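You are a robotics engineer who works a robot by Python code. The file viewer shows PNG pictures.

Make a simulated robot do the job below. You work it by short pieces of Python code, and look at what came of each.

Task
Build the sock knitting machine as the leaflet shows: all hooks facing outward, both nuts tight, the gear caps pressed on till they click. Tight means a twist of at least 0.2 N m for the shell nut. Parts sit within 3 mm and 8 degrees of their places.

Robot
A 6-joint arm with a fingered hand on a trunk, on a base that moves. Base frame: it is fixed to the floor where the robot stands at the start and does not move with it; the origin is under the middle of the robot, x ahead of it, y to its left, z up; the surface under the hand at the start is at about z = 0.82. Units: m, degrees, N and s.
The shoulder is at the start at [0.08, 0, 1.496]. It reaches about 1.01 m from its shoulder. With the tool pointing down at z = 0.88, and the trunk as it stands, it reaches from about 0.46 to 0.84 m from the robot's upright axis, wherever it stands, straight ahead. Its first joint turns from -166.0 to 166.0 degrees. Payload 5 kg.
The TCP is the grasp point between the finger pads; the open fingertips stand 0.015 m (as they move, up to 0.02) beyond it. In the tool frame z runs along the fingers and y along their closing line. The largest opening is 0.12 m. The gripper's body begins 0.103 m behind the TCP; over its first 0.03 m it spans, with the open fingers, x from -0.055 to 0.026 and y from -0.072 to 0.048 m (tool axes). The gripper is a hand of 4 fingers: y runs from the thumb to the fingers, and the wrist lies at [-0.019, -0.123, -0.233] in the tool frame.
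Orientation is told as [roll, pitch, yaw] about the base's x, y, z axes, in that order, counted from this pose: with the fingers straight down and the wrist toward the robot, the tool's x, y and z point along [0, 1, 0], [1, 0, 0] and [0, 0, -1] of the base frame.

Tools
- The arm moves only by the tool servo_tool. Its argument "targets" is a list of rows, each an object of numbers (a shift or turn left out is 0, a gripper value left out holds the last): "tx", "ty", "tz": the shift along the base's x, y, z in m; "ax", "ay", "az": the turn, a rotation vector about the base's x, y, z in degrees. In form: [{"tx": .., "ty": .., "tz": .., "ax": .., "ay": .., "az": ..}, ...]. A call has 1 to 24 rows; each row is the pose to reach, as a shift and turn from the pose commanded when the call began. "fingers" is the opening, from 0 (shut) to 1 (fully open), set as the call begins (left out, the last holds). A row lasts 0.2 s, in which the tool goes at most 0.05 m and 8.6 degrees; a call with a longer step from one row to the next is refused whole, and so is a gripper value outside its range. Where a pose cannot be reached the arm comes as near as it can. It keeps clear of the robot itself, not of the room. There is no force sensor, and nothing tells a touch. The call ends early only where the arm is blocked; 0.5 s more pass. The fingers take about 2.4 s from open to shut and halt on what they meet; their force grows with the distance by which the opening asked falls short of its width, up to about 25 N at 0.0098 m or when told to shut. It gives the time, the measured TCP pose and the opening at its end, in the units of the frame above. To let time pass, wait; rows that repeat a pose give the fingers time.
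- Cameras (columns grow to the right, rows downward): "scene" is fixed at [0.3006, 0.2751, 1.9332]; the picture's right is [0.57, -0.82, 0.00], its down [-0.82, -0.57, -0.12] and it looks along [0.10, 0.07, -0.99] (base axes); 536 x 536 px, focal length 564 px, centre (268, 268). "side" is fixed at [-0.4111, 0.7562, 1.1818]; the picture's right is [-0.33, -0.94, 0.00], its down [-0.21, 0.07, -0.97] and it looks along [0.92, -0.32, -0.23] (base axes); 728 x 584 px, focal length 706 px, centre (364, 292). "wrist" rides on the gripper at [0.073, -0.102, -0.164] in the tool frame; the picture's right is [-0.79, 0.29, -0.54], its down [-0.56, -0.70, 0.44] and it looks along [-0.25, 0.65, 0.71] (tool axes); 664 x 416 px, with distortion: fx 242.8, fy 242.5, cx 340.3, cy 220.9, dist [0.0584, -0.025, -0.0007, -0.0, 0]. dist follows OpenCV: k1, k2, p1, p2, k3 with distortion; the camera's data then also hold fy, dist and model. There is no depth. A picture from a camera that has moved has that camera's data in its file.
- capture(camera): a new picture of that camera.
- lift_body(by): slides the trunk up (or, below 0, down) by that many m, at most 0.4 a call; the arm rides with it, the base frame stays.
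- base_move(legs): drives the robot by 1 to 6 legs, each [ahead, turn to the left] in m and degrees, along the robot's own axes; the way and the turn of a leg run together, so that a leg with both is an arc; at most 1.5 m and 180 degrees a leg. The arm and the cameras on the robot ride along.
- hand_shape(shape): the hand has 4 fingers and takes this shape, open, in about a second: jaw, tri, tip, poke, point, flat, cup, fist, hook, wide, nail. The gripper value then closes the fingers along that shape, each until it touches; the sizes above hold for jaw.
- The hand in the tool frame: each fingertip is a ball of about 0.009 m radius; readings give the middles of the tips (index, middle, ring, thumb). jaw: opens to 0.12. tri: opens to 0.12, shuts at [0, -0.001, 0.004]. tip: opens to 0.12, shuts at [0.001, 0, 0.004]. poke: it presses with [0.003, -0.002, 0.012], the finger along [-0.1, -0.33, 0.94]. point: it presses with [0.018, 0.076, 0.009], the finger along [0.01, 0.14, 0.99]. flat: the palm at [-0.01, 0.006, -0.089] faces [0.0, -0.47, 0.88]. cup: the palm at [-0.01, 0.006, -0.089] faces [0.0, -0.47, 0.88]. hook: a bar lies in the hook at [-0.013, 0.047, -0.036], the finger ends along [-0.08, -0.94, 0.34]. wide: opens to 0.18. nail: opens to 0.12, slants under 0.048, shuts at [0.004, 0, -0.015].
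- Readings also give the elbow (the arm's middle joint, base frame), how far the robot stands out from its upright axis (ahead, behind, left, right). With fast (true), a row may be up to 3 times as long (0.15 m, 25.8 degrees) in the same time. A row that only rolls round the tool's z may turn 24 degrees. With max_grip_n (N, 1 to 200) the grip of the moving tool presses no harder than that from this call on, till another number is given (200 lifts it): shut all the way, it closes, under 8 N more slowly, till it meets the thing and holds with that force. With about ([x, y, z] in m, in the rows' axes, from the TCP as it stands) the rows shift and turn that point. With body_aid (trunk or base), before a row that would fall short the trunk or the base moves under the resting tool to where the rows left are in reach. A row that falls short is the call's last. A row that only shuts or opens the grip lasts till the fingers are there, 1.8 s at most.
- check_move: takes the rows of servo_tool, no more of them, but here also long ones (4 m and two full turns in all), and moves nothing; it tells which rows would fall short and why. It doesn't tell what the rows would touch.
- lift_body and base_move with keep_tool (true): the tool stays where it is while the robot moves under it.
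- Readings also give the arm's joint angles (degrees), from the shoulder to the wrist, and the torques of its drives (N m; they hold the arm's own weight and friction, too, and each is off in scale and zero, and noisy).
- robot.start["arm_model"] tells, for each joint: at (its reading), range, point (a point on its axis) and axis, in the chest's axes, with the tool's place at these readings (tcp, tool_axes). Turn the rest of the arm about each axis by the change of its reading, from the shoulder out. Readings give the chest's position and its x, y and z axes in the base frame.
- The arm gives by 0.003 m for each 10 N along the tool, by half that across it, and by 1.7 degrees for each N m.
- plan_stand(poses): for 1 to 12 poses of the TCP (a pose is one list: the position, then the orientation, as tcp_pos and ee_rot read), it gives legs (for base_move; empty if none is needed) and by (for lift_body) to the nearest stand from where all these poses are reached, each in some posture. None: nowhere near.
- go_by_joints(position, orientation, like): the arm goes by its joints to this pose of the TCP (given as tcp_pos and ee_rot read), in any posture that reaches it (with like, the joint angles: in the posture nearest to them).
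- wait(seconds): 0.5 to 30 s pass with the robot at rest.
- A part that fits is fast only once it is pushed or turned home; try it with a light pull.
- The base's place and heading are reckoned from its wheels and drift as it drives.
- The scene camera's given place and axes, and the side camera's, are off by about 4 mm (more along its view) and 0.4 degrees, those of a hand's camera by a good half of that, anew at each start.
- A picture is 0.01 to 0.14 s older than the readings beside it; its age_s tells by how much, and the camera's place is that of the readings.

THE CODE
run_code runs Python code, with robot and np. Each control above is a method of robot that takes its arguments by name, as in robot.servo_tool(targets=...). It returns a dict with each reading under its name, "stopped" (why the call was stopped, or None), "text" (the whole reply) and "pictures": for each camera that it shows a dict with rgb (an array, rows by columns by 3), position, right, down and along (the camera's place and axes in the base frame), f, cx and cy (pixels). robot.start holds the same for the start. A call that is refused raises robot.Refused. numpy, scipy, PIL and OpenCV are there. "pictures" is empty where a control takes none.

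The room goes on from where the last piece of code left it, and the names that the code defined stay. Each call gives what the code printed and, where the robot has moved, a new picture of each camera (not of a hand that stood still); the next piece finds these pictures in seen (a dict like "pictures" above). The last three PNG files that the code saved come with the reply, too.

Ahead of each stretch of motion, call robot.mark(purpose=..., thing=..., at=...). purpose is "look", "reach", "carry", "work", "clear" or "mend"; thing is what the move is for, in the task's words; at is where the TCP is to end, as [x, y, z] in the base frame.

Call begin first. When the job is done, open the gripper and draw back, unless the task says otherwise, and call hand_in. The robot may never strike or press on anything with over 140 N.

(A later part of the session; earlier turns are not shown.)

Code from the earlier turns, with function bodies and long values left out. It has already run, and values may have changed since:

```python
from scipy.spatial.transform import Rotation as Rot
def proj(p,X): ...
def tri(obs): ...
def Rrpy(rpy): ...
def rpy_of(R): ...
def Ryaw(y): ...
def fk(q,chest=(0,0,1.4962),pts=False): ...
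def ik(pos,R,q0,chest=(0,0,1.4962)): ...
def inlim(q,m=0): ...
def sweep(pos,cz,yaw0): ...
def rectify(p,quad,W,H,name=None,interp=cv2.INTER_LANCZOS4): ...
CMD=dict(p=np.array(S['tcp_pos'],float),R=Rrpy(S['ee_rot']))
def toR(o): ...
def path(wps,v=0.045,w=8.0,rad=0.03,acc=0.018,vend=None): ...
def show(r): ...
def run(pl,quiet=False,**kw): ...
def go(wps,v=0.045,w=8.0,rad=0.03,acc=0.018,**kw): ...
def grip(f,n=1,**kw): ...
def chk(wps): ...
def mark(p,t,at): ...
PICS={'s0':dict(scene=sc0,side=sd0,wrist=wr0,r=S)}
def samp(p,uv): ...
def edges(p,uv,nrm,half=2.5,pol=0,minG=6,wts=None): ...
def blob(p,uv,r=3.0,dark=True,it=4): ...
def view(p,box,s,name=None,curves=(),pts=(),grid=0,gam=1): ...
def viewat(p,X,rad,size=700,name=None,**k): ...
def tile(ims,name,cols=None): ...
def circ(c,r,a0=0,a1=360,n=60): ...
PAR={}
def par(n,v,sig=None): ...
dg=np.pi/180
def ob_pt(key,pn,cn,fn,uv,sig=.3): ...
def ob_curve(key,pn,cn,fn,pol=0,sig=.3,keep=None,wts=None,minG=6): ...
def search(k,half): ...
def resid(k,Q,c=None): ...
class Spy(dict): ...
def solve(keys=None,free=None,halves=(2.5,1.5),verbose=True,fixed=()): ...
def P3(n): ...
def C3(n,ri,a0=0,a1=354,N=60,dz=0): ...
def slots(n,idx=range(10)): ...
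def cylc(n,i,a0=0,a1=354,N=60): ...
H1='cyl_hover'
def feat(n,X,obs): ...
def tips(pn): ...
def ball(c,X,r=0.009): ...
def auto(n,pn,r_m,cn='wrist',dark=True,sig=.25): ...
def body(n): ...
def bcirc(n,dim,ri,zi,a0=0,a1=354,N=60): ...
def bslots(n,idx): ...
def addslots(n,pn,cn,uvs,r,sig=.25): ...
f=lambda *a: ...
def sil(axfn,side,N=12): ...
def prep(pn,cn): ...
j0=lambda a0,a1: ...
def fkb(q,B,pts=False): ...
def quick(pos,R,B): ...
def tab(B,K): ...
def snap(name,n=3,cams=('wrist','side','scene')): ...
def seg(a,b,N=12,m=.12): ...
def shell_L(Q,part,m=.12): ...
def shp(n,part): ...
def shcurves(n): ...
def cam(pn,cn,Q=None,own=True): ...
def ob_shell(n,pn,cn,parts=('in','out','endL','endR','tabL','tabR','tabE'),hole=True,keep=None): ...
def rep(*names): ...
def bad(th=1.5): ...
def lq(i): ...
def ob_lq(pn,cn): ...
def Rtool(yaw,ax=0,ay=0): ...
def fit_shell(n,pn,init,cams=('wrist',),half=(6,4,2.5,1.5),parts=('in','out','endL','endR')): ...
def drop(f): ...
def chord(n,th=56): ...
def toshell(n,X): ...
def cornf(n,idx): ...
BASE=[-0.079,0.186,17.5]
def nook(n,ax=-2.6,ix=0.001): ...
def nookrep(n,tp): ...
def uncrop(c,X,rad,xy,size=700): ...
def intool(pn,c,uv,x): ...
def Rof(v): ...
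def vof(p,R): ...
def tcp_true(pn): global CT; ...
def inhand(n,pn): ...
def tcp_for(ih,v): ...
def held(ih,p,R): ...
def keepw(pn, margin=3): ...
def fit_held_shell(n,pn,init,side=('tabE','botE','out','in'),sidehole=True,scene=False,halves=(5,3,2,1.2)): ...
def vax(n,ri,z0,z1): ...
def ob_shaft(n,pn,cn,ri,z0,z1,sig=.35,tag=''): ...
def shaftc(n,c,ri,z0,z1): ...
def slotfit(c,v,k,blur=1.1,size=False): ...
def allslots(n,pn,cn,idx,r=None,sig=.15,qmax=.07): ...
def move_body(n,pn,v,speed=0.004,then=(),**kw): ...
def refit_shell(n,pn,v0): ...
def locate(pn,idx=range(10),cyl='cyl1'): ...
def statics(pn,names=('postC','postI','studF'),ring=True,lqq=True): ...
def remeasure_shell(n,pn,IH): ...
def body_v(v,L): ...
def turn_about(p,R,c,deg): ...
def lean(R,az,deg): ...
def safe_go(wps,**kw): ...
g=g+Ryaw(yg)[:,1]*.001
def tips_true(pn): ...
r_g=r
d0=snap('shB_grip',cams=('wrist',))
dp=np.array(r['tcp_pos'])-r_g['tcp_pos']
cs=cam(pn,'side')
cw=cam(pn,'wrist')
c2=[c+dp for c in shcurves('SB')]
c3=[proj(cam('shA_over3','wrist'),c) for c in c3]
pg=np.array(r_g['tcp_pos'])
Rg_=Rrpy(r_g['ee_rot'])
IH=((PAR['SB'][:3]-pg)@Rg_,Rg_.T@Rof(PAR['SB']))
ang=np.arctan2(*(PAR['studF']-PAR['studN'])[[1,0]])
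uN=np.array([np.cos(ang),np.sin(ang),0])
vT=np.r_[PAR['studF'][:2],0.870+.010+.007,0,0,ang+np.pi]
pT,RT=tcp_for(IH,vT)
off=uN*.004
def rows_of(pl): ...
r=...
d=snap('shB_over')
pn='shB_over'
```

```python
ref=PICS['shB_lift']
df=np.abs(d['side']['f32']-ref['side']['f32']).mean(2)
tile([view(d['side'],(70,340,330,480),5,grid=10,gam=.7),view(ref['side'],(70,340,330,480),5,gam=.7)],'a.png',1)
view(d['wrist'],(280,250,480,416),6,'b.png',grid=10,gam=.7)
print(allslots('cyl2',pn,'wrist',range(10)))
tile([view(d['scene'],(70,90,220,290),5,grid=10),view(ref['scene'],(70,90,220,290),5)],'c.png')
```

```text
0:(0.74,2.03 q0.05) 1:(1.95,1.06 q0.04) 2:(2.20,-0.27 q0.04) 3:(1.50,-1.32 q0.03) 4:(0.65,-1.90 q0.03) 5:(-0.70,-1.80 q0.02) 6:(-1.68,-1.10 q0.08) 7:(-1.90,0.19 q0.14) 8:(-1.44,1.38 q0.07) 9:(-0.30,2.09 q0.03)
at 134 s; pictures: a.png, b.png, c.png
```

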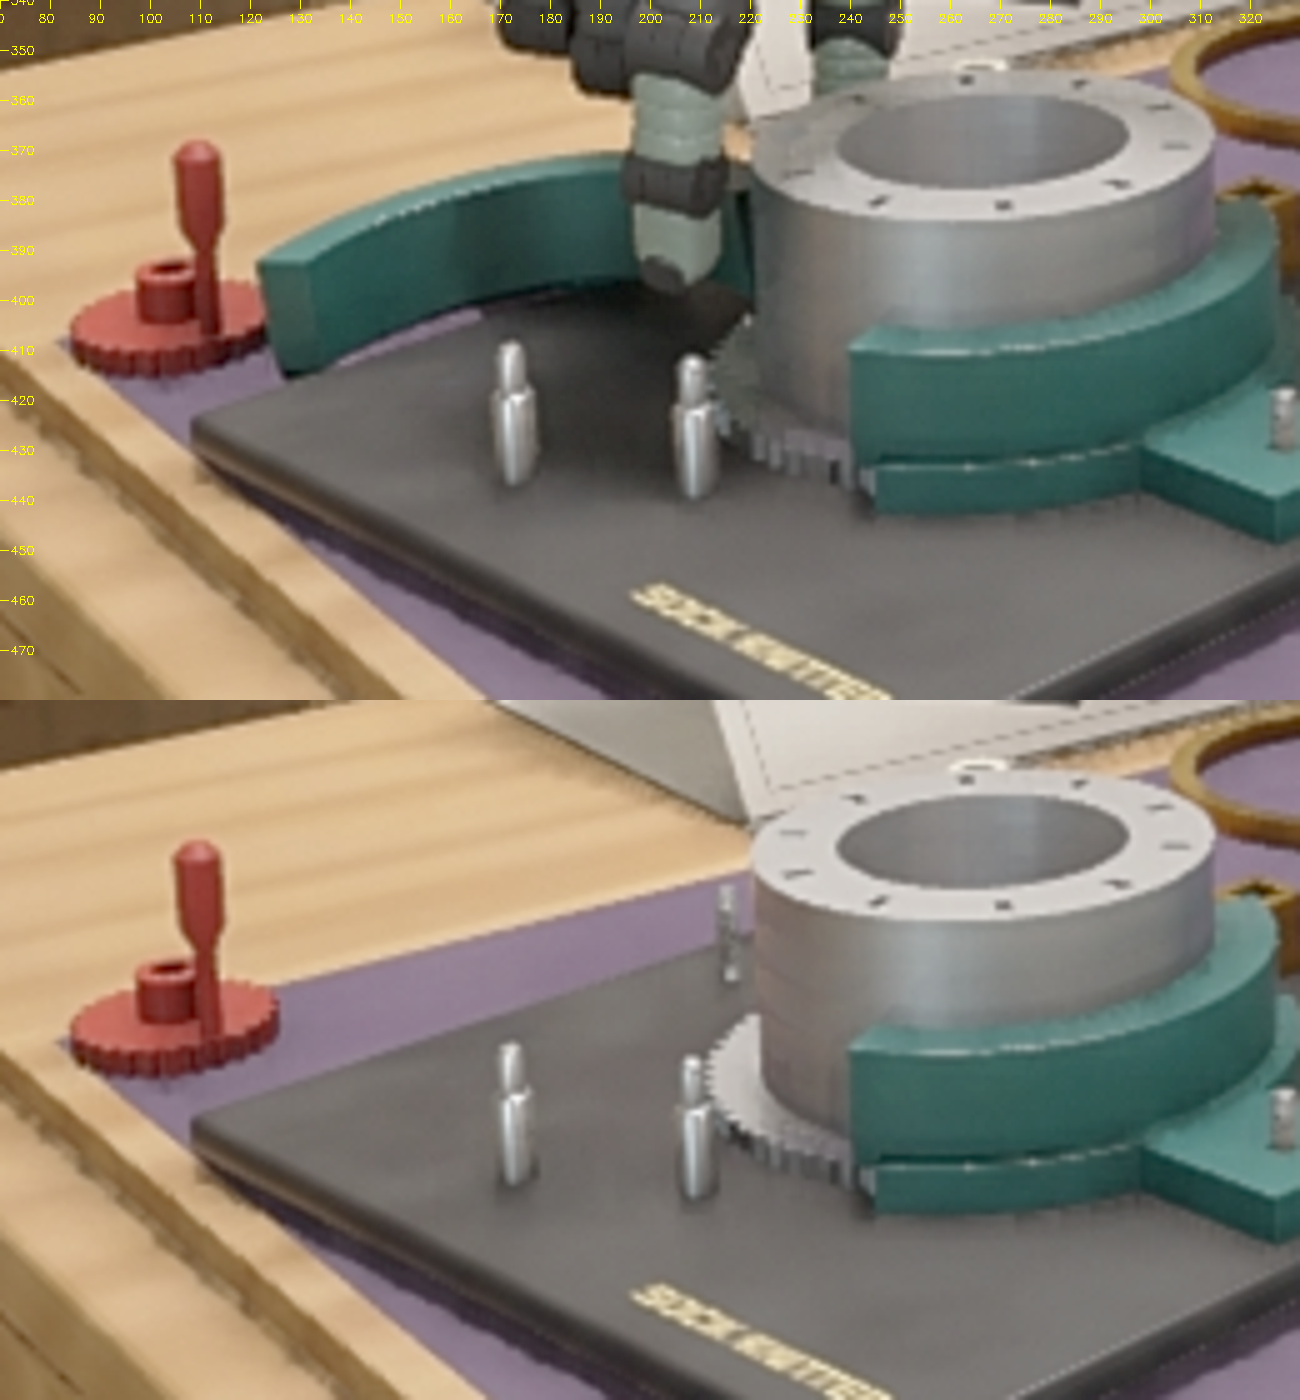

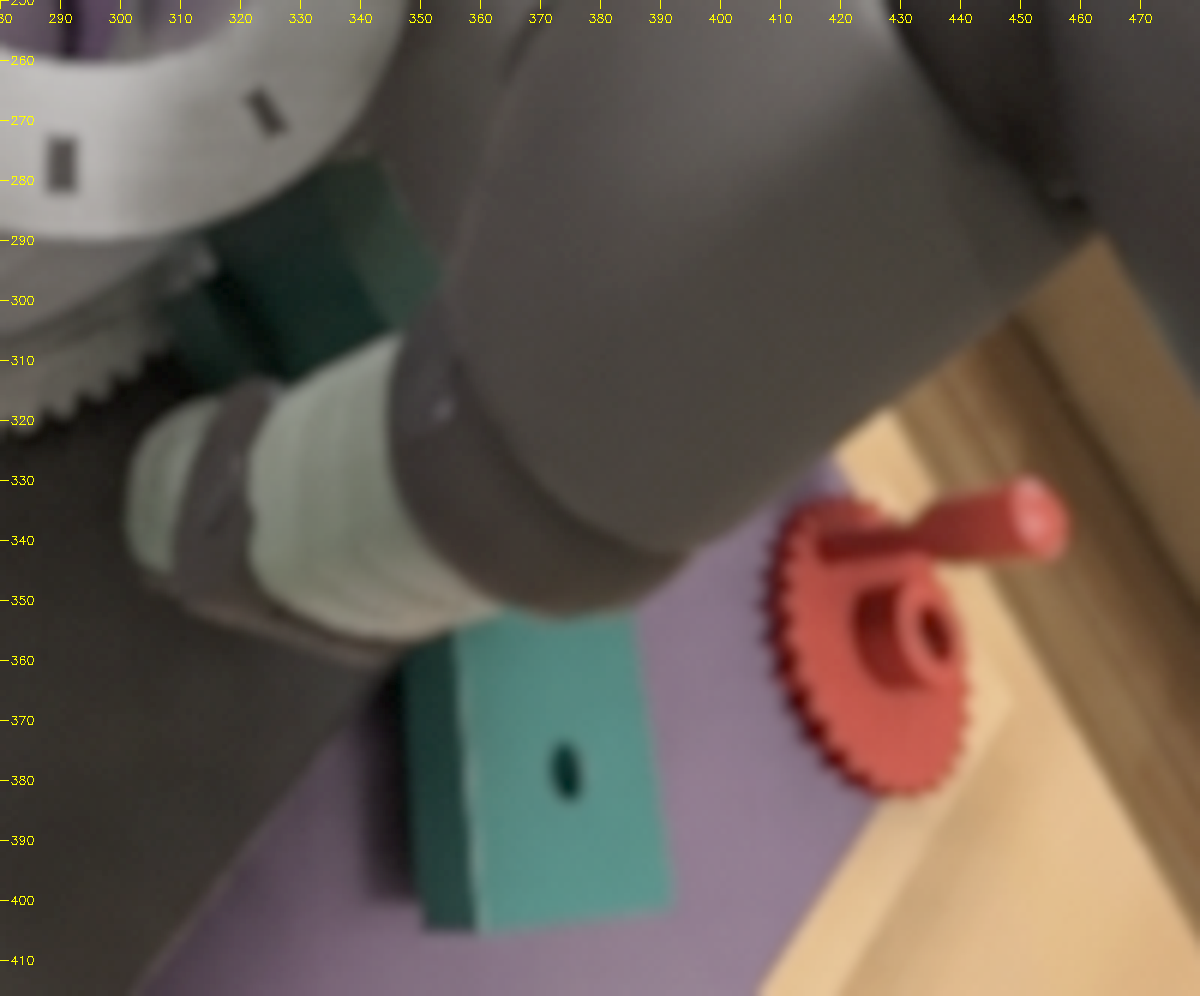

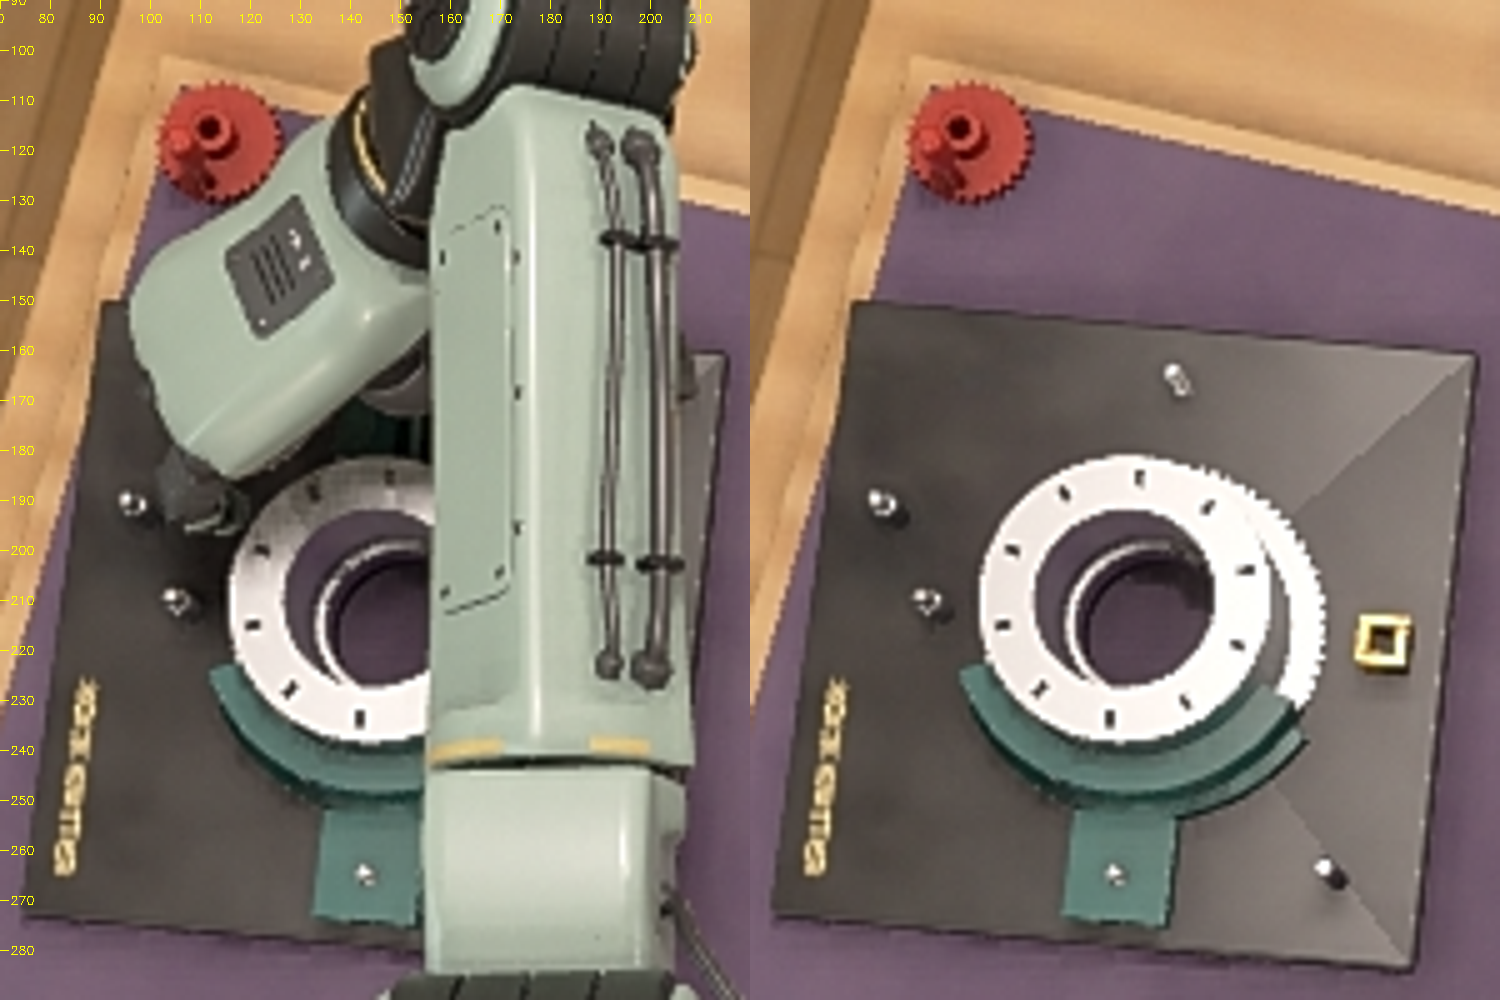

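```python
drop(lambda k:k[0][:2]=='HA')
prep(pn,'wrist')
for _ in range(2):
    allslots('cyl2',pn,'wrist',range(10));solve(lambda k:k[1]==pn,free=['w_'+pn],halves=(0,),verbose=0)
print(auto('nutB',pn,.003),auto('pin',pn,.0025,dark=False,sig=.3),auto('crank',pn,.003,sig=.4))
cw=cam(pn,'wrist');print(proj(cw,PAR['studN']),proj(cw,PAR['sock']))
SD=solve(halves=(1.2,),verbose=0)
rep('c_wrist','c_side','c_scene','c_odo',*[k for k in PAR if k[:2]=='w_'],'studN','studF','cyl2');bad(2)
n='SF0';par(n,[0.50,0.69,0.85,0,0,np.pi],[.1,.1,.1,.5,.5,1])
ob_pt(n+'c',pn,'wrist',cornf(n,[0,1]),[(359.3,405.3),(392,401)],1)
ob_pt(n+'hole',pn,'wrist',shp(n,'hole'),blob(d['wrist'],(374.5,378.5),7),.25)
ob_pt(n+'c',pn,'side',cornf(n,[4,5]),[(131.5,392.5),(121.7,392)],1)
ob_pt(n+'c2',pn,'wrist',cornf(n,[2,3]),[(335,279),(342.5,275.5)],2)
solve(lambda k:k[0].startswith(n),free=[n],halves=(0,0),verbose=0)
ob_shell(n,pn,'wrist',('tabL','tabR','tabE'),hole=False,keep=lambda u:u[:,1]>358);ob_shell(n,pn,'side',('out',),hole=False,keep=lambda u:u[:,0]<190)
SD=solve(lambda k:k[0].startswith(n),free=[n],halves=(3,2,1.2),verbose=2);print(PAR[n][3:]/dg)
def plate_uv(X): return np.round(np.c_[(np.atleast_2d(X)-PAR['hub'][:3])@np.array([-uN,[uN[1],-uN[0],0]]).T,np.atleast_2d(X)[:,2]]*1e3,1)
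print('plate corners',plate_uv(np.array([PAR[k] for k in('c1','c2','c3','c4')])))
for nm,L in dict(tabL=[-.0173,.02,-.01],tabR=[-.0173,-.02,-.01],footL=[.065,.0675,-.01],footR=[.065,-.0675,-.01],thumb=[.0187,.03,0],index=[.075,-.0715,.002],wall=[.036,0,.024]).items(): print(nm,body(n)(PAR,L),plate_uv(body(n)(PAR,L)))
tile([viewat(cam(pn,cn),body(n)(PAR,[.03,0,0]),.09,700,curves=shcurves(n),gam=.6,grid=10) for cn in('side','wrist')],'a.png',2)
```

```text
[-0.29 -0.38] [ 0.24 -0.18] [ 0.16 -0.04]
[214.5887 147.7621] [146.3054 300.5482]
c_wrist [-1.05 -0.73 -2.23] [-0.02 -0.   -0.18]
c_side [0.37 4.88 1.44] [ 0.13  0.16 -0.03]
c_scene [ 4.49 -1.13  1.51] [ 0.3  -0.22  0.12]
c_odo [-4.22  3.53  0.03] [0.   0.   0.53]
w_cyl_hover [ 0.18  0.51 -0.29] [ 0.04 -0.03 -0.13]
w_s0 [-0.05 -0.67 -0.45] [-0.01 -0.04  0.1 ]
w_cyl_pre [ 0.3  -0.3   0.37] [-0.02 -0.16  0.06]
w_cyl_grip [ 0.17 -0.31  0.17] [ 0.02 -0.1   0.06]
w_cyl_lift [-0.18  0.48  0.28] [ 0.03 -0.13 -0.05]
w_cyl_over [ 0.11 -0.05 -1.08] [-0.02  0.07  0.  ]
w_shA_hov0 [0.14 0.06 0.17] [-0.05  0.04 -0.04]
w_shA_hov [-0.28 -0.35 -0.34] [-0.07 -0.04 -0.02]
w_cyl_done [ 0.52 -0.88 -0.23] [0.02 0.07 0.04]
w_shA_pre [0.33 0.31 0.14] [-0.06 -0.02 -0.02]
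w_shA_lift [ 0.28 -0.28  0.43] [ 0.01 -0.03  0.04]
w_shA_lift2 [0. 0. 0.] [0. 0. 0.]
w_shA_lift3 [-0.07  0.22 -0.29] [-0.07  0.05  0.02]
w_shA_out [0.15 0.2  0.55] [-0.01 -0.03 -0.03]
w_shA_free [-0.17  1.07 -0.65] [-0.01 -0.04 -0.02]
w_shA_pre4 [-0.35 -0.09 -0.01] [ 0.   -0.02 -0.08]
w_shA_lift5 [0.32 0.83 0.49] [-0.02 -0.01 -0.21]
w_shA_over [-0.05 -0.12 -0.31] [ 0.08  0.03 -0.05]
w_cyl_down [ 0.23 -0.39 -0.05] [0.02 0.02 0.02]
w_shA_over2 [-0.32  0.25  0.44] [-0.07  0.04  0.06]
w_shA_over3 [-0.13 -0.05  0.53] [0.02 0.11 0.05]
w_shA_in [-0.25 -0.48  0.11] [0.12 0.09 0.05]
w_shA_done [ 0.78  0.11 -0.25] [-0.    0.19  0.07]
w_shB_pre [-1.15 -0.45  0.45] [ 0.06 -0.08  0.  ]
w_shB_lift [0. 0. 0.] [0. 0. 0.]
w_shB_over [-0.68  0.29 -0.35] [-0.02  0.01  0.04]
studN [0.2761 0.5529 0.869 ] [0.4 0.4 0.7]
studF [0.447  0.6519 0.8698] [0.6 0.4 0.5]
cyl2 [ 0.3617  0.6013  0.9053  0.0003 -0.0001  0.5233] [0.4 0.4 0.1 0.1 0.1 1. ]
{'studF s0 wrist': (0.72, 2), 'cylHslots cyl_over scene': (0.71, 4), 'cylHsl cyl_over side': (0.74, 3), 'cylHsr cyl_over side': (0.65, 4), 'SBendR cyl_pre wrist': (0.84, 3), 'lq3 cyl_pre wrist': (0.81, 2), 'lq3 cyl_grip wrist': (0.65, 2), 'SA5hole shA_free wrist': (0.69, 2)}
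SF0 [ 0.4826  0.6888  0.8583 -0.1098 -0.0246  2.9684] sd [0.16 0.4  0.5  5.26 9.23 7.7 ]
rms {'SF0c shB_over wrist': (0.83, 4), 'SF0hole shB_over wrist': (0.33, 2), 'SF0c shB_over side': (0.75, 4), 'SF0c2 shB_over wrist': (3.12, 4), 'SF0tabL shB_over wrist': (0.22, 10), 'SF0tabR shB_over wrist': (0.25, 7), 'SF0tabE shB_over wrist': (0.44, 11), 'SF0out shB_over side': (0.17, 18)}
[ -6.2933  -1.4112 170.0755]
plate corners [[-122.  -136.   845. ]
 [-122.9  113.2  844.5]
 [ 123.1  114.   843.9]
 [ 123.4 -136.   844.3]]
tabL [0.4964 0.6652 0.8512] [[-148.    13.1  851.2]]
tabR [0.5034 0.7043 0.847 ] [[-173.6  -17.3  847. ]]
footL [0.4072 0.6326 0.8526] [[-54.4  -3.5 852.6]]
footR [0.4306 0.7648 0.8386] [[-141.  -106.2  838.6]]
thumb [0.459  0.6626 0.8606] [[-114.3   -3.5  860.6]]
index [0.4212 0.7718 0.8496] [[-136.3 -116.9  849.6]]
wall [0.4466 0.6975 0.8806] [[-121.1  -39.9  880.6]]
at 134 s; pictures: a.png
```

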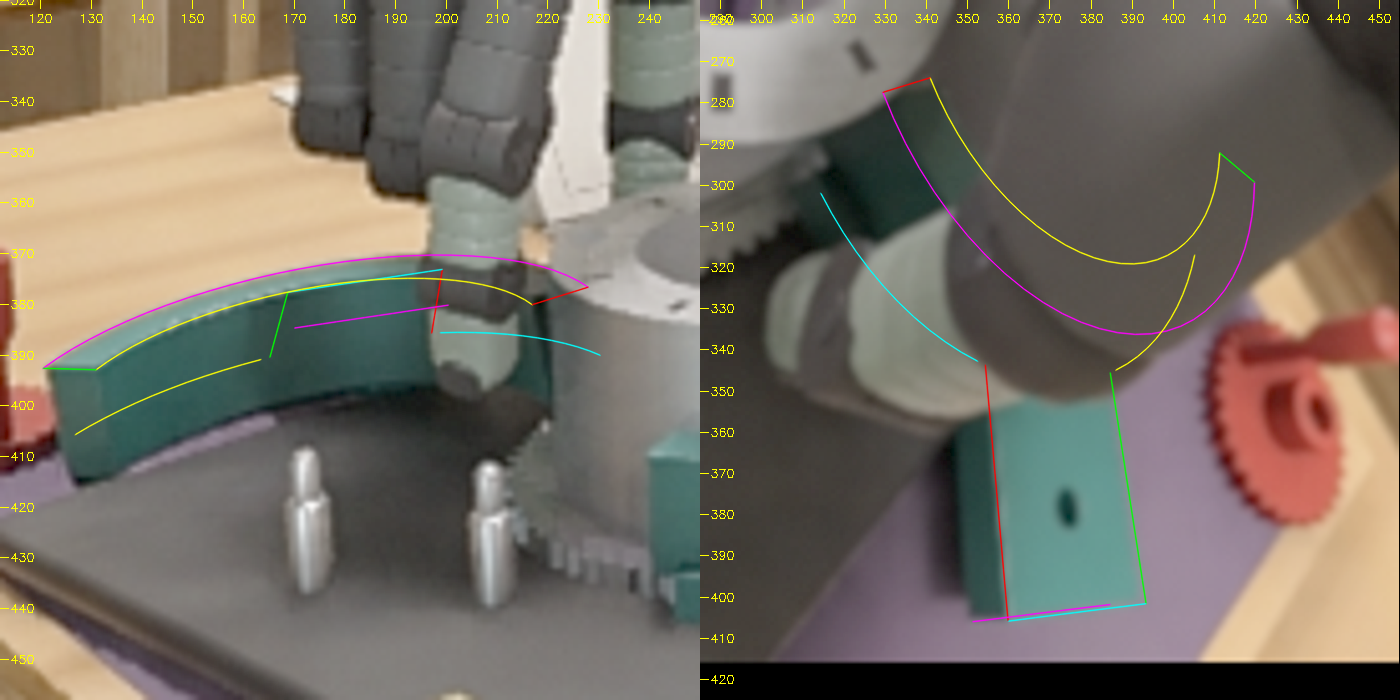

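```python
def nook2(n,ht=.0068,hi=.0135):
    D,hw,xe,ri,ro,h,al,rf,th=PAR['shd']
    ty=hw+.008;tb=np.array([D-np.sqrt((rf+.008)**2-ty**2),ty,ht-.010]);C=np.array([D-ro*np.cos(al),-ro*np.sin(al),0])
    y=(C-tb)*[1,1,0];y/=np.linalg.norm(y);fm=C+y*.007+[0,0,hi-.010];L=np.linalg.norm(fm-tb)
    R=Rtool(np.degrees(np.arctan2(y[1],y[0])),-np.degrees((hi-ht+.0015)/L));p=(tb+fm)/2-R[:,2]*.004
    return body(n)(PAR,p),Rof(PAR[n])@R,L
g,Rg,L=nook2('SF0');print(g,rpy_of(Rg),L,quick(g,Rg,BASE+[1.407]))
mark('mend','shell',g)
up=-Rg[:,2]
r=safe_go([(CMD['p']+[0.003,0.003,.04],None,.012),(g+up*.065,Rg,.02),(g+up*.024,Rg,.01)],rad=.012,fingers=.86);print(r['fingertips'])
d=snap('shB_pre2');pn='shB_pre2';prep(pn,'wrist')
print(allslots('cyl2',pn,'wrist',range(10)))
tile([viewat(cam(pn,cn),body('SF0')(PAR,[.03,0,0]),.1,700,curves=shcurves('SF0'),gam=.6,grid=10) for cn in('side','wrist')],'a.png',2)
```

```text
[0.4401 0.7173 0.8583] [  0.7007   2.2007 108.8723] 0.11157741146858638 (np.float64(0.716), 74, np.float64(1.13), -77)
t 137.4 tcp [0.441, 0.7173, 0.882] [0.7, 2.3, 108.8] err mm [ 0.9 -1.  -0.2] deg [-0.09 -0.03 -0.07] w 0.1026 stop None
   q [-21.7, 42.6, 0.0, 50.8, 32.9, -82.1, -70.7] tq [0.5, 26.08, 1.42, 10.3, 1.11, 0.2, 0.16] chest [-0.0796, 0.1876, 1.4073]
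[[0.0003, 0.0604, 0.0053], [-0.0109, -0.0039, -0.0566], [-0.0328, -0.0081, -0.0645], [-0.0006, -0.0621, 0.0034]]
numpy/_core/_methods.py:222: RuntimeWarning: Degrees of freedom <= 0 for slice
  ret = _var(a, axis=axis, dtype=dtype, out=out, ddof=ddof,
numpy/_core/_methods.py:180: RuntimeWarning: invalid value encountered in divide
  arrmean = um.true_divide(arrmean, div, out=arrmean,
numpy/_core/_methods.py:214: RuntimeWarning: invalid value encountered in scalar divide
  ret = ret.dtype.type(ret / rcount)
0:(-0.06,0.41 q0.10) 1:(-0.00,0.41 q0.03) 2:(0.18,0.33 q0.04) 3:(0.39,0.10 q0.05) 4:(0.31,-0.04 q0.06) 5:(-1.50,-2.00 qnan) 6:(-1.50,-2.00 qnan) 7:(-1.50,-2.00 q0.00) 8:(-0.33,-0.13 q0.06) 9:(-0.29,0.43 q0.10)
at 137 s; pictures: scene, wrist, side, a.png
```

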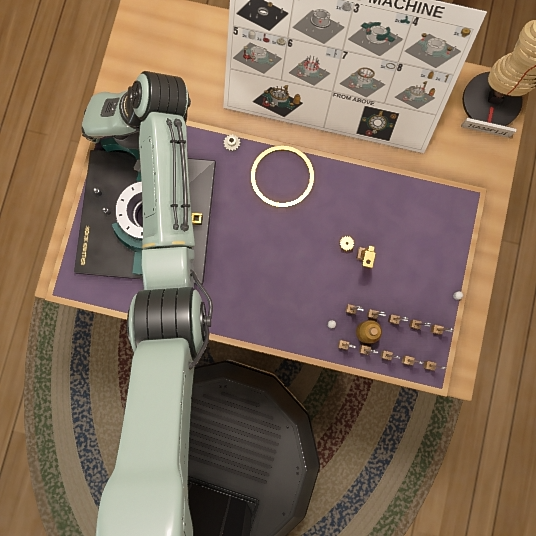

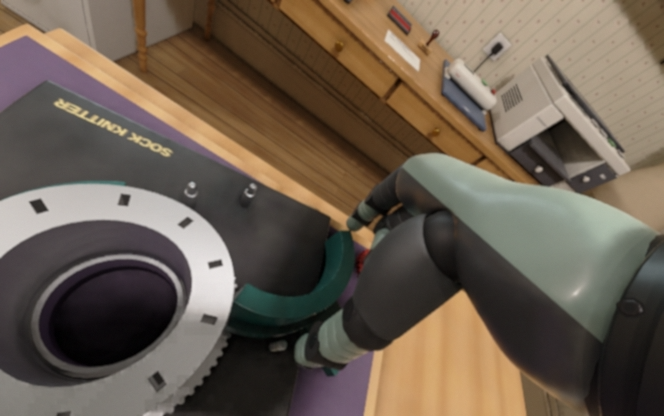

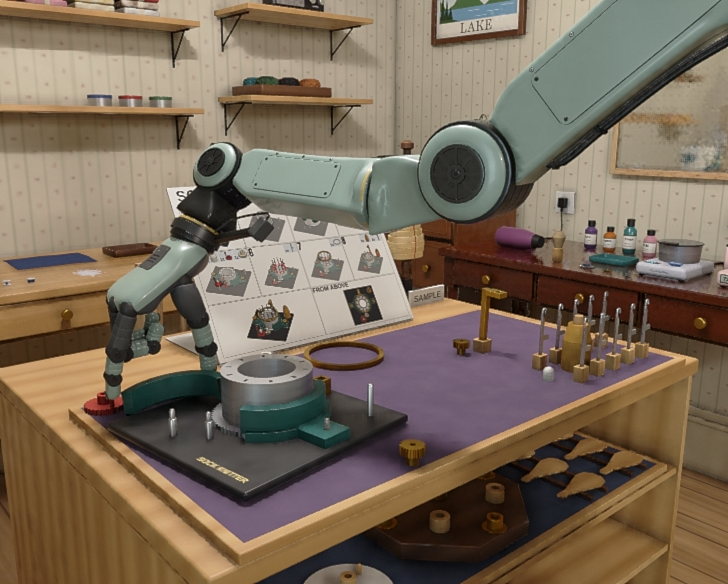

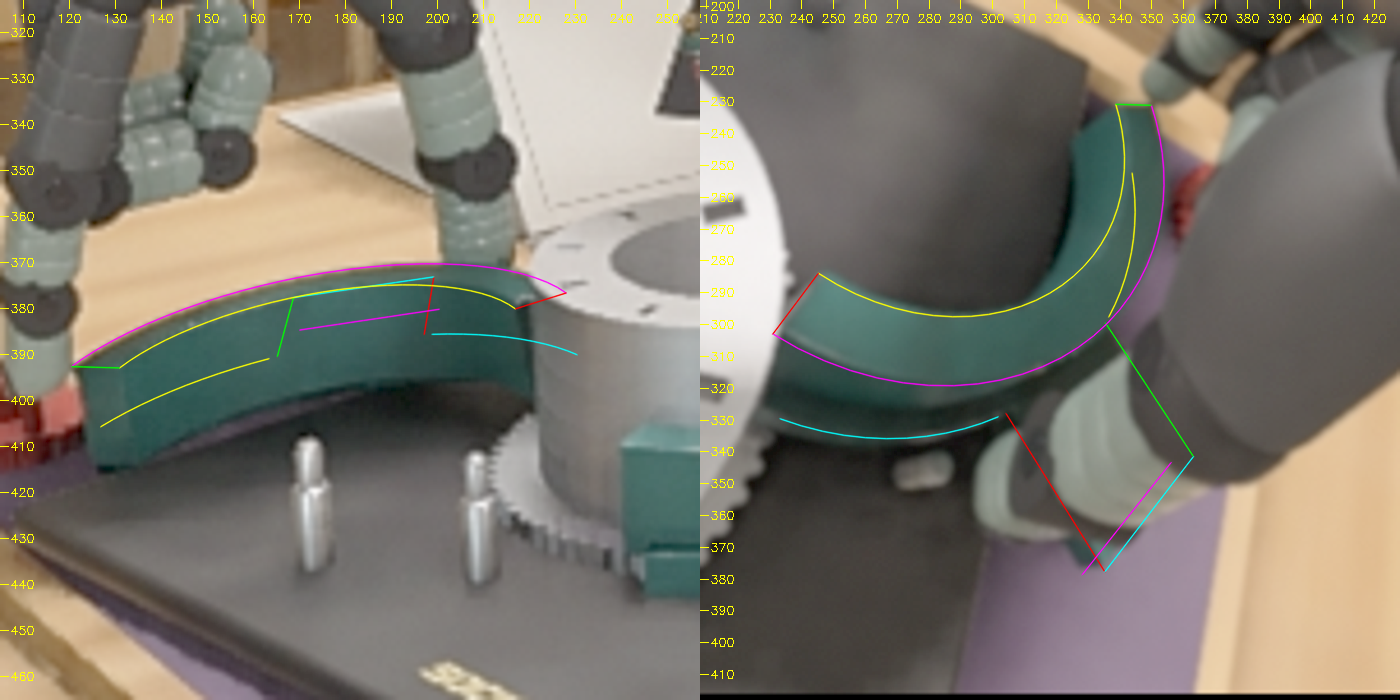

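```python
import warnings;warnings.filterwarnings('ignore')
allslots('cyl2',pn,'wrist',[0,1,2,3,4,8,9],qmax=.11);print(statics(pn,('postC','postI'),False,False),auto('studF',pn,.0022,dark=False,sig=.4))
solve(lambda k:k[1]==pn,free=['w_'+pn],halves=(0,),verbose=1)
n='SF0';drop(lambda k:k[0]==n+'c2');ob_shell(n,pn,'wrist',('in','out','endL','endR'),hole=False,keep=keepw(pn,6));ob_shell(n,pn,'side',('out',),hole=False,keep=lambda u:(u[:,0]<195)&(u[:,0]>126))
SD=solve(lambda k:k[0].startswith(n),free=[n],halves=(2,1.2),verbose=1);print(PAR[n][3:]/dg)
HT,res=tri([(cam(H1,'scene'),(106.0,117.8)),(cam(H1,'side'),(109.5,370.5)),(cam('shB_over','wrist'),(451.5,336.3)),(cam('cyl_over','wrist'),(293.8,121))]);print('handle top',HT,res)
HB_,res=tri([(cam(H1,'side'),(111.7,406.5)),(cam('shB_over','wrist'),(418,341)),(cam('s0','wrist'),(65.5,145))]);print('handle foot',HB_,res,PAR['crank'])
g,Rg,L=nook2(n);print('handle in tool at grip',(HT-g)@Rg,'stud top',(PAR['studF']-g)@Rg)
nookrep(n,tips_true(pn))
cs=cam(pn,'side');p,R=tcp_true(pn)
lines=[p+np.array([[x,-.02,z],[x,.06,z]])@R.T for x,z in((-.033,-.03),(-.033,-.04),(-.012,-.025))]
viewat(cs,p+[0,0,.03],.08,1000,'a.png',curves=lines+[np.array([HT,HB_])],gam=.6)
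```

```text
[array([-0.21,  0.05]), array([-0.36, -0.36])] [-2.86  3.89]
w_shB_pre2 [ 0.03  0.53 -0.17] [0.037 0.054 0.062] sd [0.2 0.2 0.2] [0.07 0.07 0.06]
rms {'cyl2slots shB_pre2 wrist': (0.28, 14), 'studF shB_pre2 wrist': (3.73, 2)}
SF0 [ 0.4826  0.6887  0.8583 -0.1119 -0.0248  2.9602] sd [0.08 0.16 0.19 2.97 3.2  1.59]
rms {}
[ -6.4083  -1.4211 169.6087]
handle top [0.4646 0.7772 0.8872] [array([-0.2,  0. ]), array([-0.2,  0.3]), array([ 0.6, -0.1]), array([0.5, 0.6])]
handle foot [0.4641 0.7787 0.8412] [array([-0.8, -0.4]), array([-0. , -0.3]), array([0.9, 0.7])] [0.481  0.7867 0.8526]
handle in tool at grip [-0.0415  0.0477 -0.0315] stud top [ 0.0146 -0.0649 -0.0089]
index from corner: along 7.6 across 0.5 height 37.1 | thumb from tab side 16.5 from foot 16.6 height 29.8
at 137 s; pictures: a.png
```

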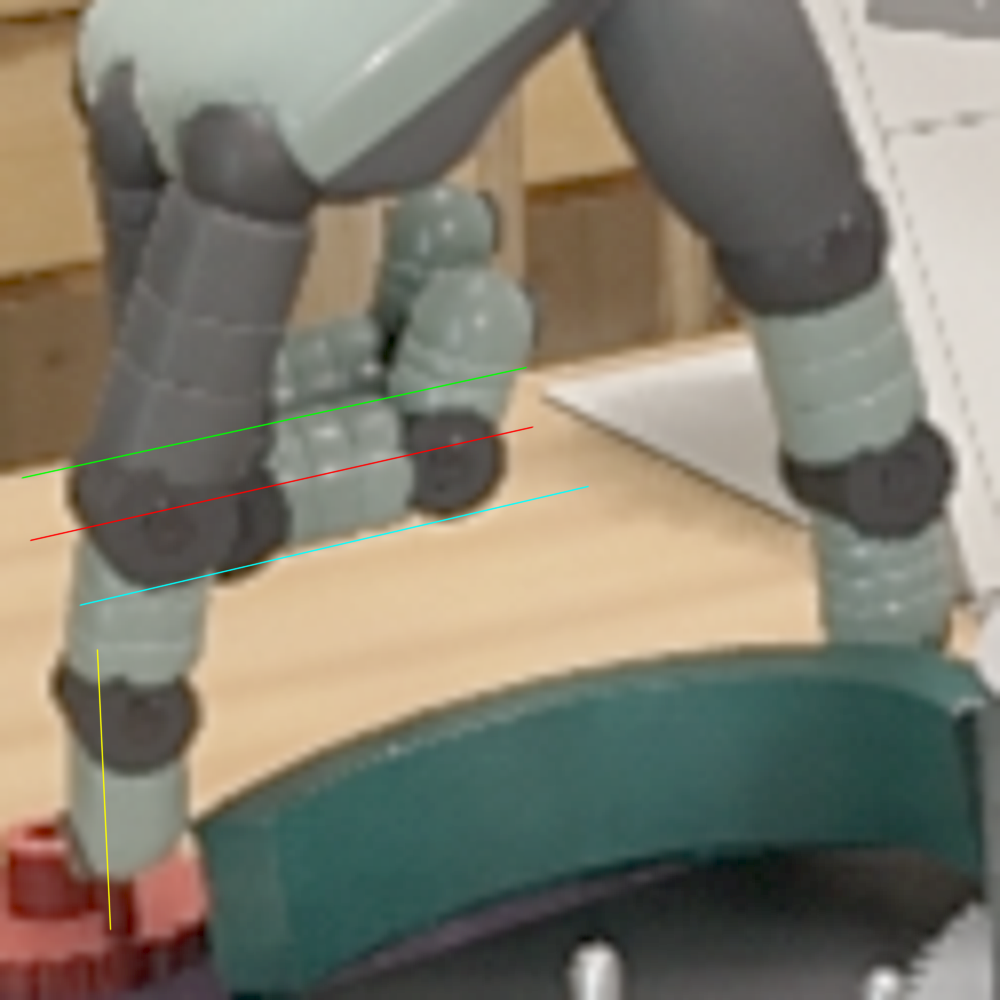

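```python
drop(lambda k:k==('studF',pn,'wrist'))
p,R=tcp_true(pn);e=CMD['p']-p;zs=Rof(PAR[n])[:,2]
g1=g+Rg[:,1]*.0018
r=go([(g1+zs*.021+e,Rg,.003),(g1+e,Rg,.004)],rad=.001);nookrep(n,np.array(r['tcp_pos'])+np.array(r['fingertips'])@Rrpy(r['ee_rot']).T)
r=grip(0.66,max_grip_n=18);print(r['fingertips']);nookrep(n,np.array(r['tcp_pos'])+np.array(r['fingertips'])@Rrpy(r['ee_rot']).T)
d=snap('shB_grip2');pn='shB_grip2';prep(pn,'wrist');allslots('cyl2',pn,'wrist',[0,1,2,3,4,8,9],qmax=.11);statics(pn,('postC','postI'),False,False)
solve(lambda k:k[1]==pn,free=['w_'+pn],halves=(0,),verbose=1);nookrep(n,tips_true(pn))
tile([viewat(cam(pn,cn),body('SF0')(PAR,[.03,0,0]),.1,700,curves=shcurves('SF0'),gam=.6,grid=10) for cn in('side','wrist')],'a.png',2)
```

```text
t 139.3 tcp [0.4392, 0.7212, 0.8577] [0.9, 2.3, 108.3] err mm [ 0.4  0.1 -0.4] deg [-0.05  0.22 -0.12] w 0.1027 stop None
   q [-22.0, 43.2, 0.0, 45.8, 33.2, -78.0, -72.5] tq [-0.06, 26.91, 0.63, 10.11, 1.32, 0.24, 0.17] chest [-0.0795, 0.1875, 1.4073]
index from corner: along 15.4 across 0.1 height 13.3 | thumb from tab side 10.0 from foot 10.2 height 6.1
t 140.6 tcp [0.4394, 0.7217, 0.8586] [0.8, 2.5, 108.3] err mm [0.6 0.6 0.5] deg [-0.21  0.06 -0.11] w 0.0936 stop None
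   q [-22.0, 43.2, 0.0, 46.0, 33.1, -78.0, -72.4] tq [-0.65, 27.32, 0.96, 9.88, 1.08, 0.16, 0.1] chest [-0.0797, 0.1874, 1.4073]
[[0.0007, 0.0525, 0.0051], [-0.0111, -0.0039, -0.0641], [-0.0329, -0.0078, -0.0716], [0.0002, -0.0556, 0.0035]]
index from corner: along 7.8 across 0.2 height 13.7 | thumb from tab side 4.2 from foot 4.9 height 7.7
w_shB_grip2 [ 1.3   1.19 -0.62] [ 0.042  0.075 -0.058] sd [0.2 0.2 0.2] [0.08 0.08 0.08]
rms {}
index from corner: along 5.4 across 0.5 height 14.0 | thumb from tab side 6.5 from foot 6.5 height 7.7
at 141 s; pictures: scene, wrist, side, a.png
```

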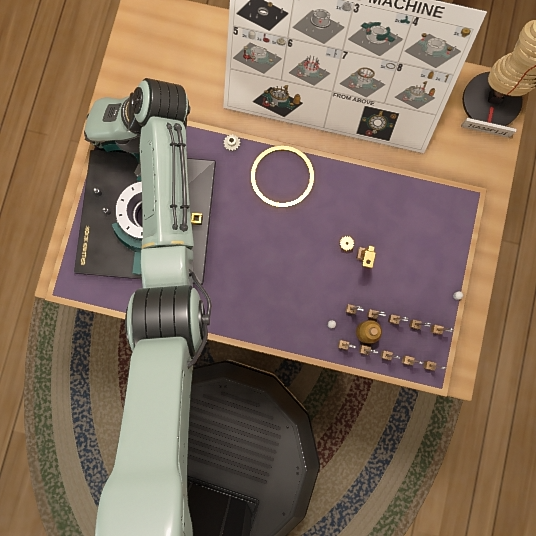

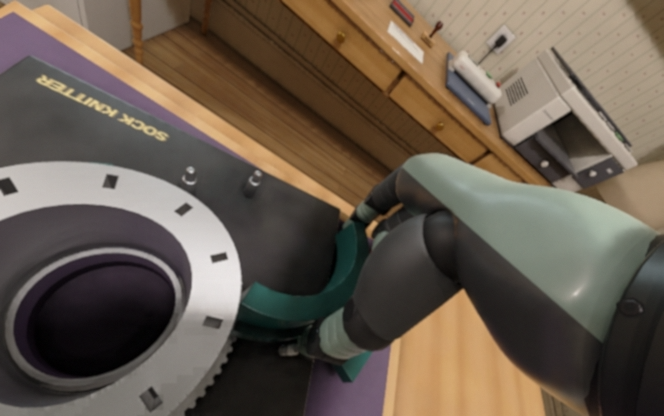

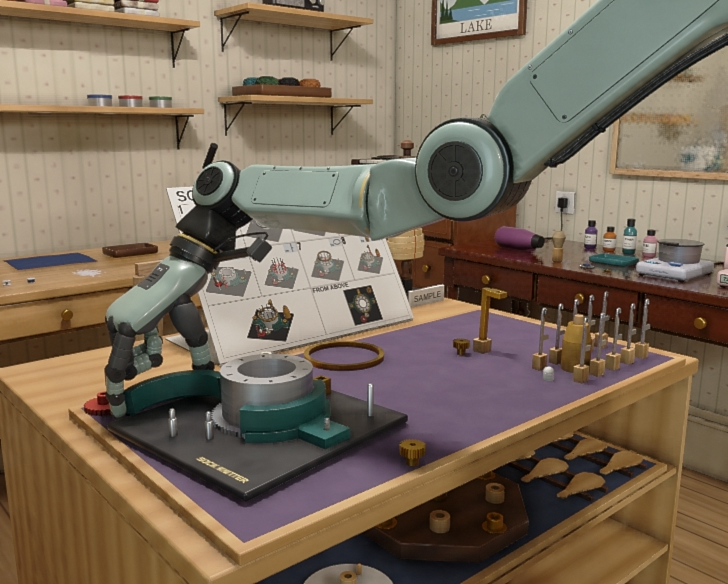

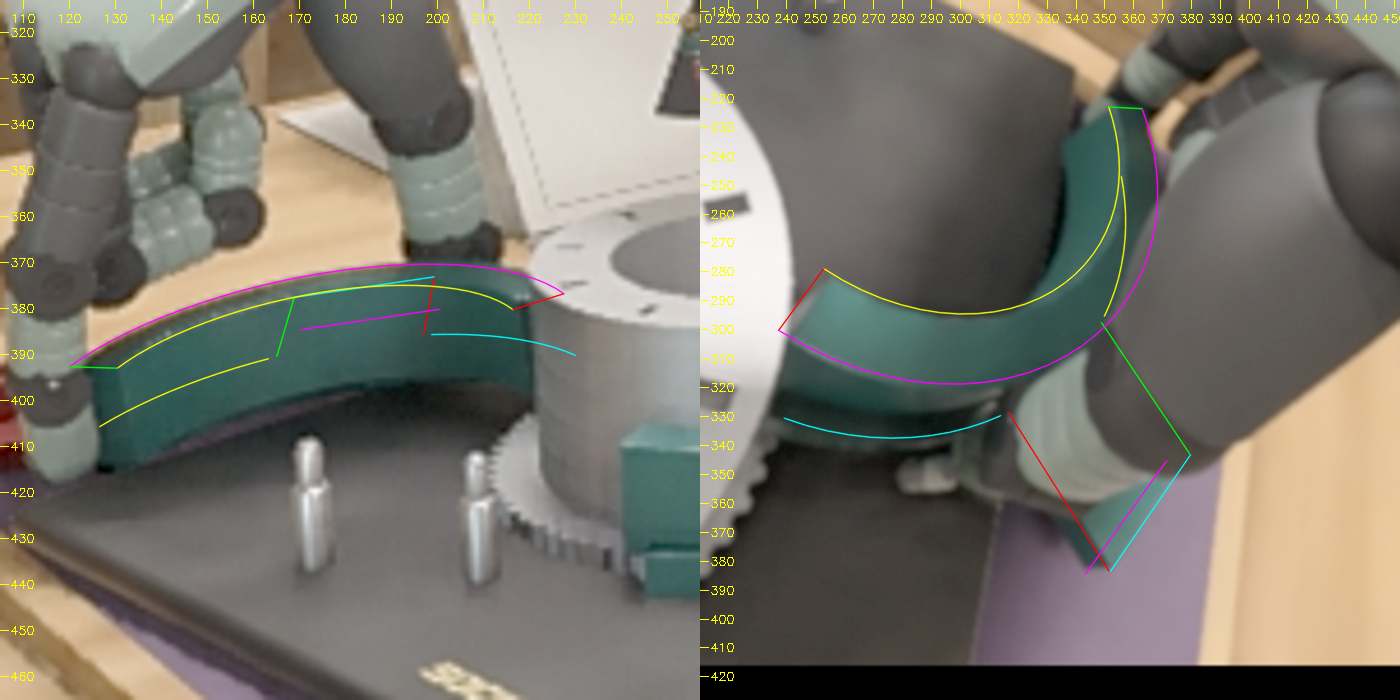

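```python
IH=inhand('SF0',pn);print(IH[0]);e=CMD['p']-tcp_true(pn)[0];print(e)
mark('carry','shell',(0.395,0.645,0.861))
r=go([(CMD['p']+[.0012,.0008,.016],None,.003)]);print(r['fingertips'])
assert r['fingertips'][0][1]-r['fingertips'][3][1]>0.105
vT=np.r_[PAR['studF'][:2]+uN[:2]*.004,0.922,0,0,ang+np.pi];pT,RT=tcp_for(IH,vT);print(pT,rpy_of(RT))
r=safe_go([(CMD['p']+[.001,.001,.06],None,.012),(pT+[0,0,.008],RT,.02),(pT,RT,.006)],acc=.008,rad=.01,w=6);print(r['fingertips'])
d=snap('shB_over2');pn='shB_over2';prep(pn,'wrist');print(allslots('cyl2',pn,'wrist',range(10)))
par('HB',held(IH,*tcp_true(pn)))
tile([viewat(cam(pn,cn),body('HB')(PAR,[.04,0,0]),.09,700,curves=shcurves('HB'),gam=.6,grid=10) for cn in('side','wrist')],'a.png',2)
```

```text
[-0.031  -0.0423  0.0021]
[-0.0011  0.0018 -0.001 ]
t 142.2 tcp [0.4409, 0.7211, 0.874] [0.9, 2.1, 108.3] err mm [ 0.9 -0.8 -0.1] deg [ 0.14  0.28 -0.12] w 0.0921 stop None
   q [-21.9, 43.0, 0.0, 48.9, 33.0, -80.4, -71.0] tq [-0.35, 28.84, 0.98, 10.37, 1.48, 0.18, 0.2] chest [-0.0794, 0.1876, 1.4073]
[[0.0001, 0.0525, 0.0048], [-0.0111, -0.0037, -0.0705], [-0.0331, -0.0048, -0.0775], [0.0002, -0.0556, 0.0035]]
[0.3984 0.6491 0.9272] [  0.0975  -4.209  148.7731]
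t 146.0 tcp [0.3985, 0.6496, 0.9263] [0.3, -4.0, 148.6] err mm [ 0.1  0.5 -0.9] deg [-0.28 -0.07 -0.16] w 0.092 stop None
   q [-18.5, 44.5, 0.0, 52.6, 40.1, -110.5, -102.7] tq [0.01, 27.84, 0.93, 10.14, 1.46, -0.46, 0.25] chest [-0.0794, 0.1875, 1.4073]
[[0.0001, 0.0525, 0.0048], [-0.0111, -0.0037, -0.0705], [-0.0331, -0.0048, -0.0775], [0.0002, -0.0556, 0.0035]]
0:(-0.08,1.25 q0.03) 1:(0.48,0.93 q0.04) 2:(0.97,0.35 q0.02) 3:(0.92,-0.33 q0.02) 4:(0.60,-0.78 q0.03) 5:(-0.13,-1.12 q0.02) 6:(-0.74,-0.88 q0.03) 7:(-1.15,-0.43 q0.05) 8:(-1.26,0.38 q0.05) 9:(0.36,0.22 q0.50)
at 146 s; pictures: scene, wrist, side, a.png
```

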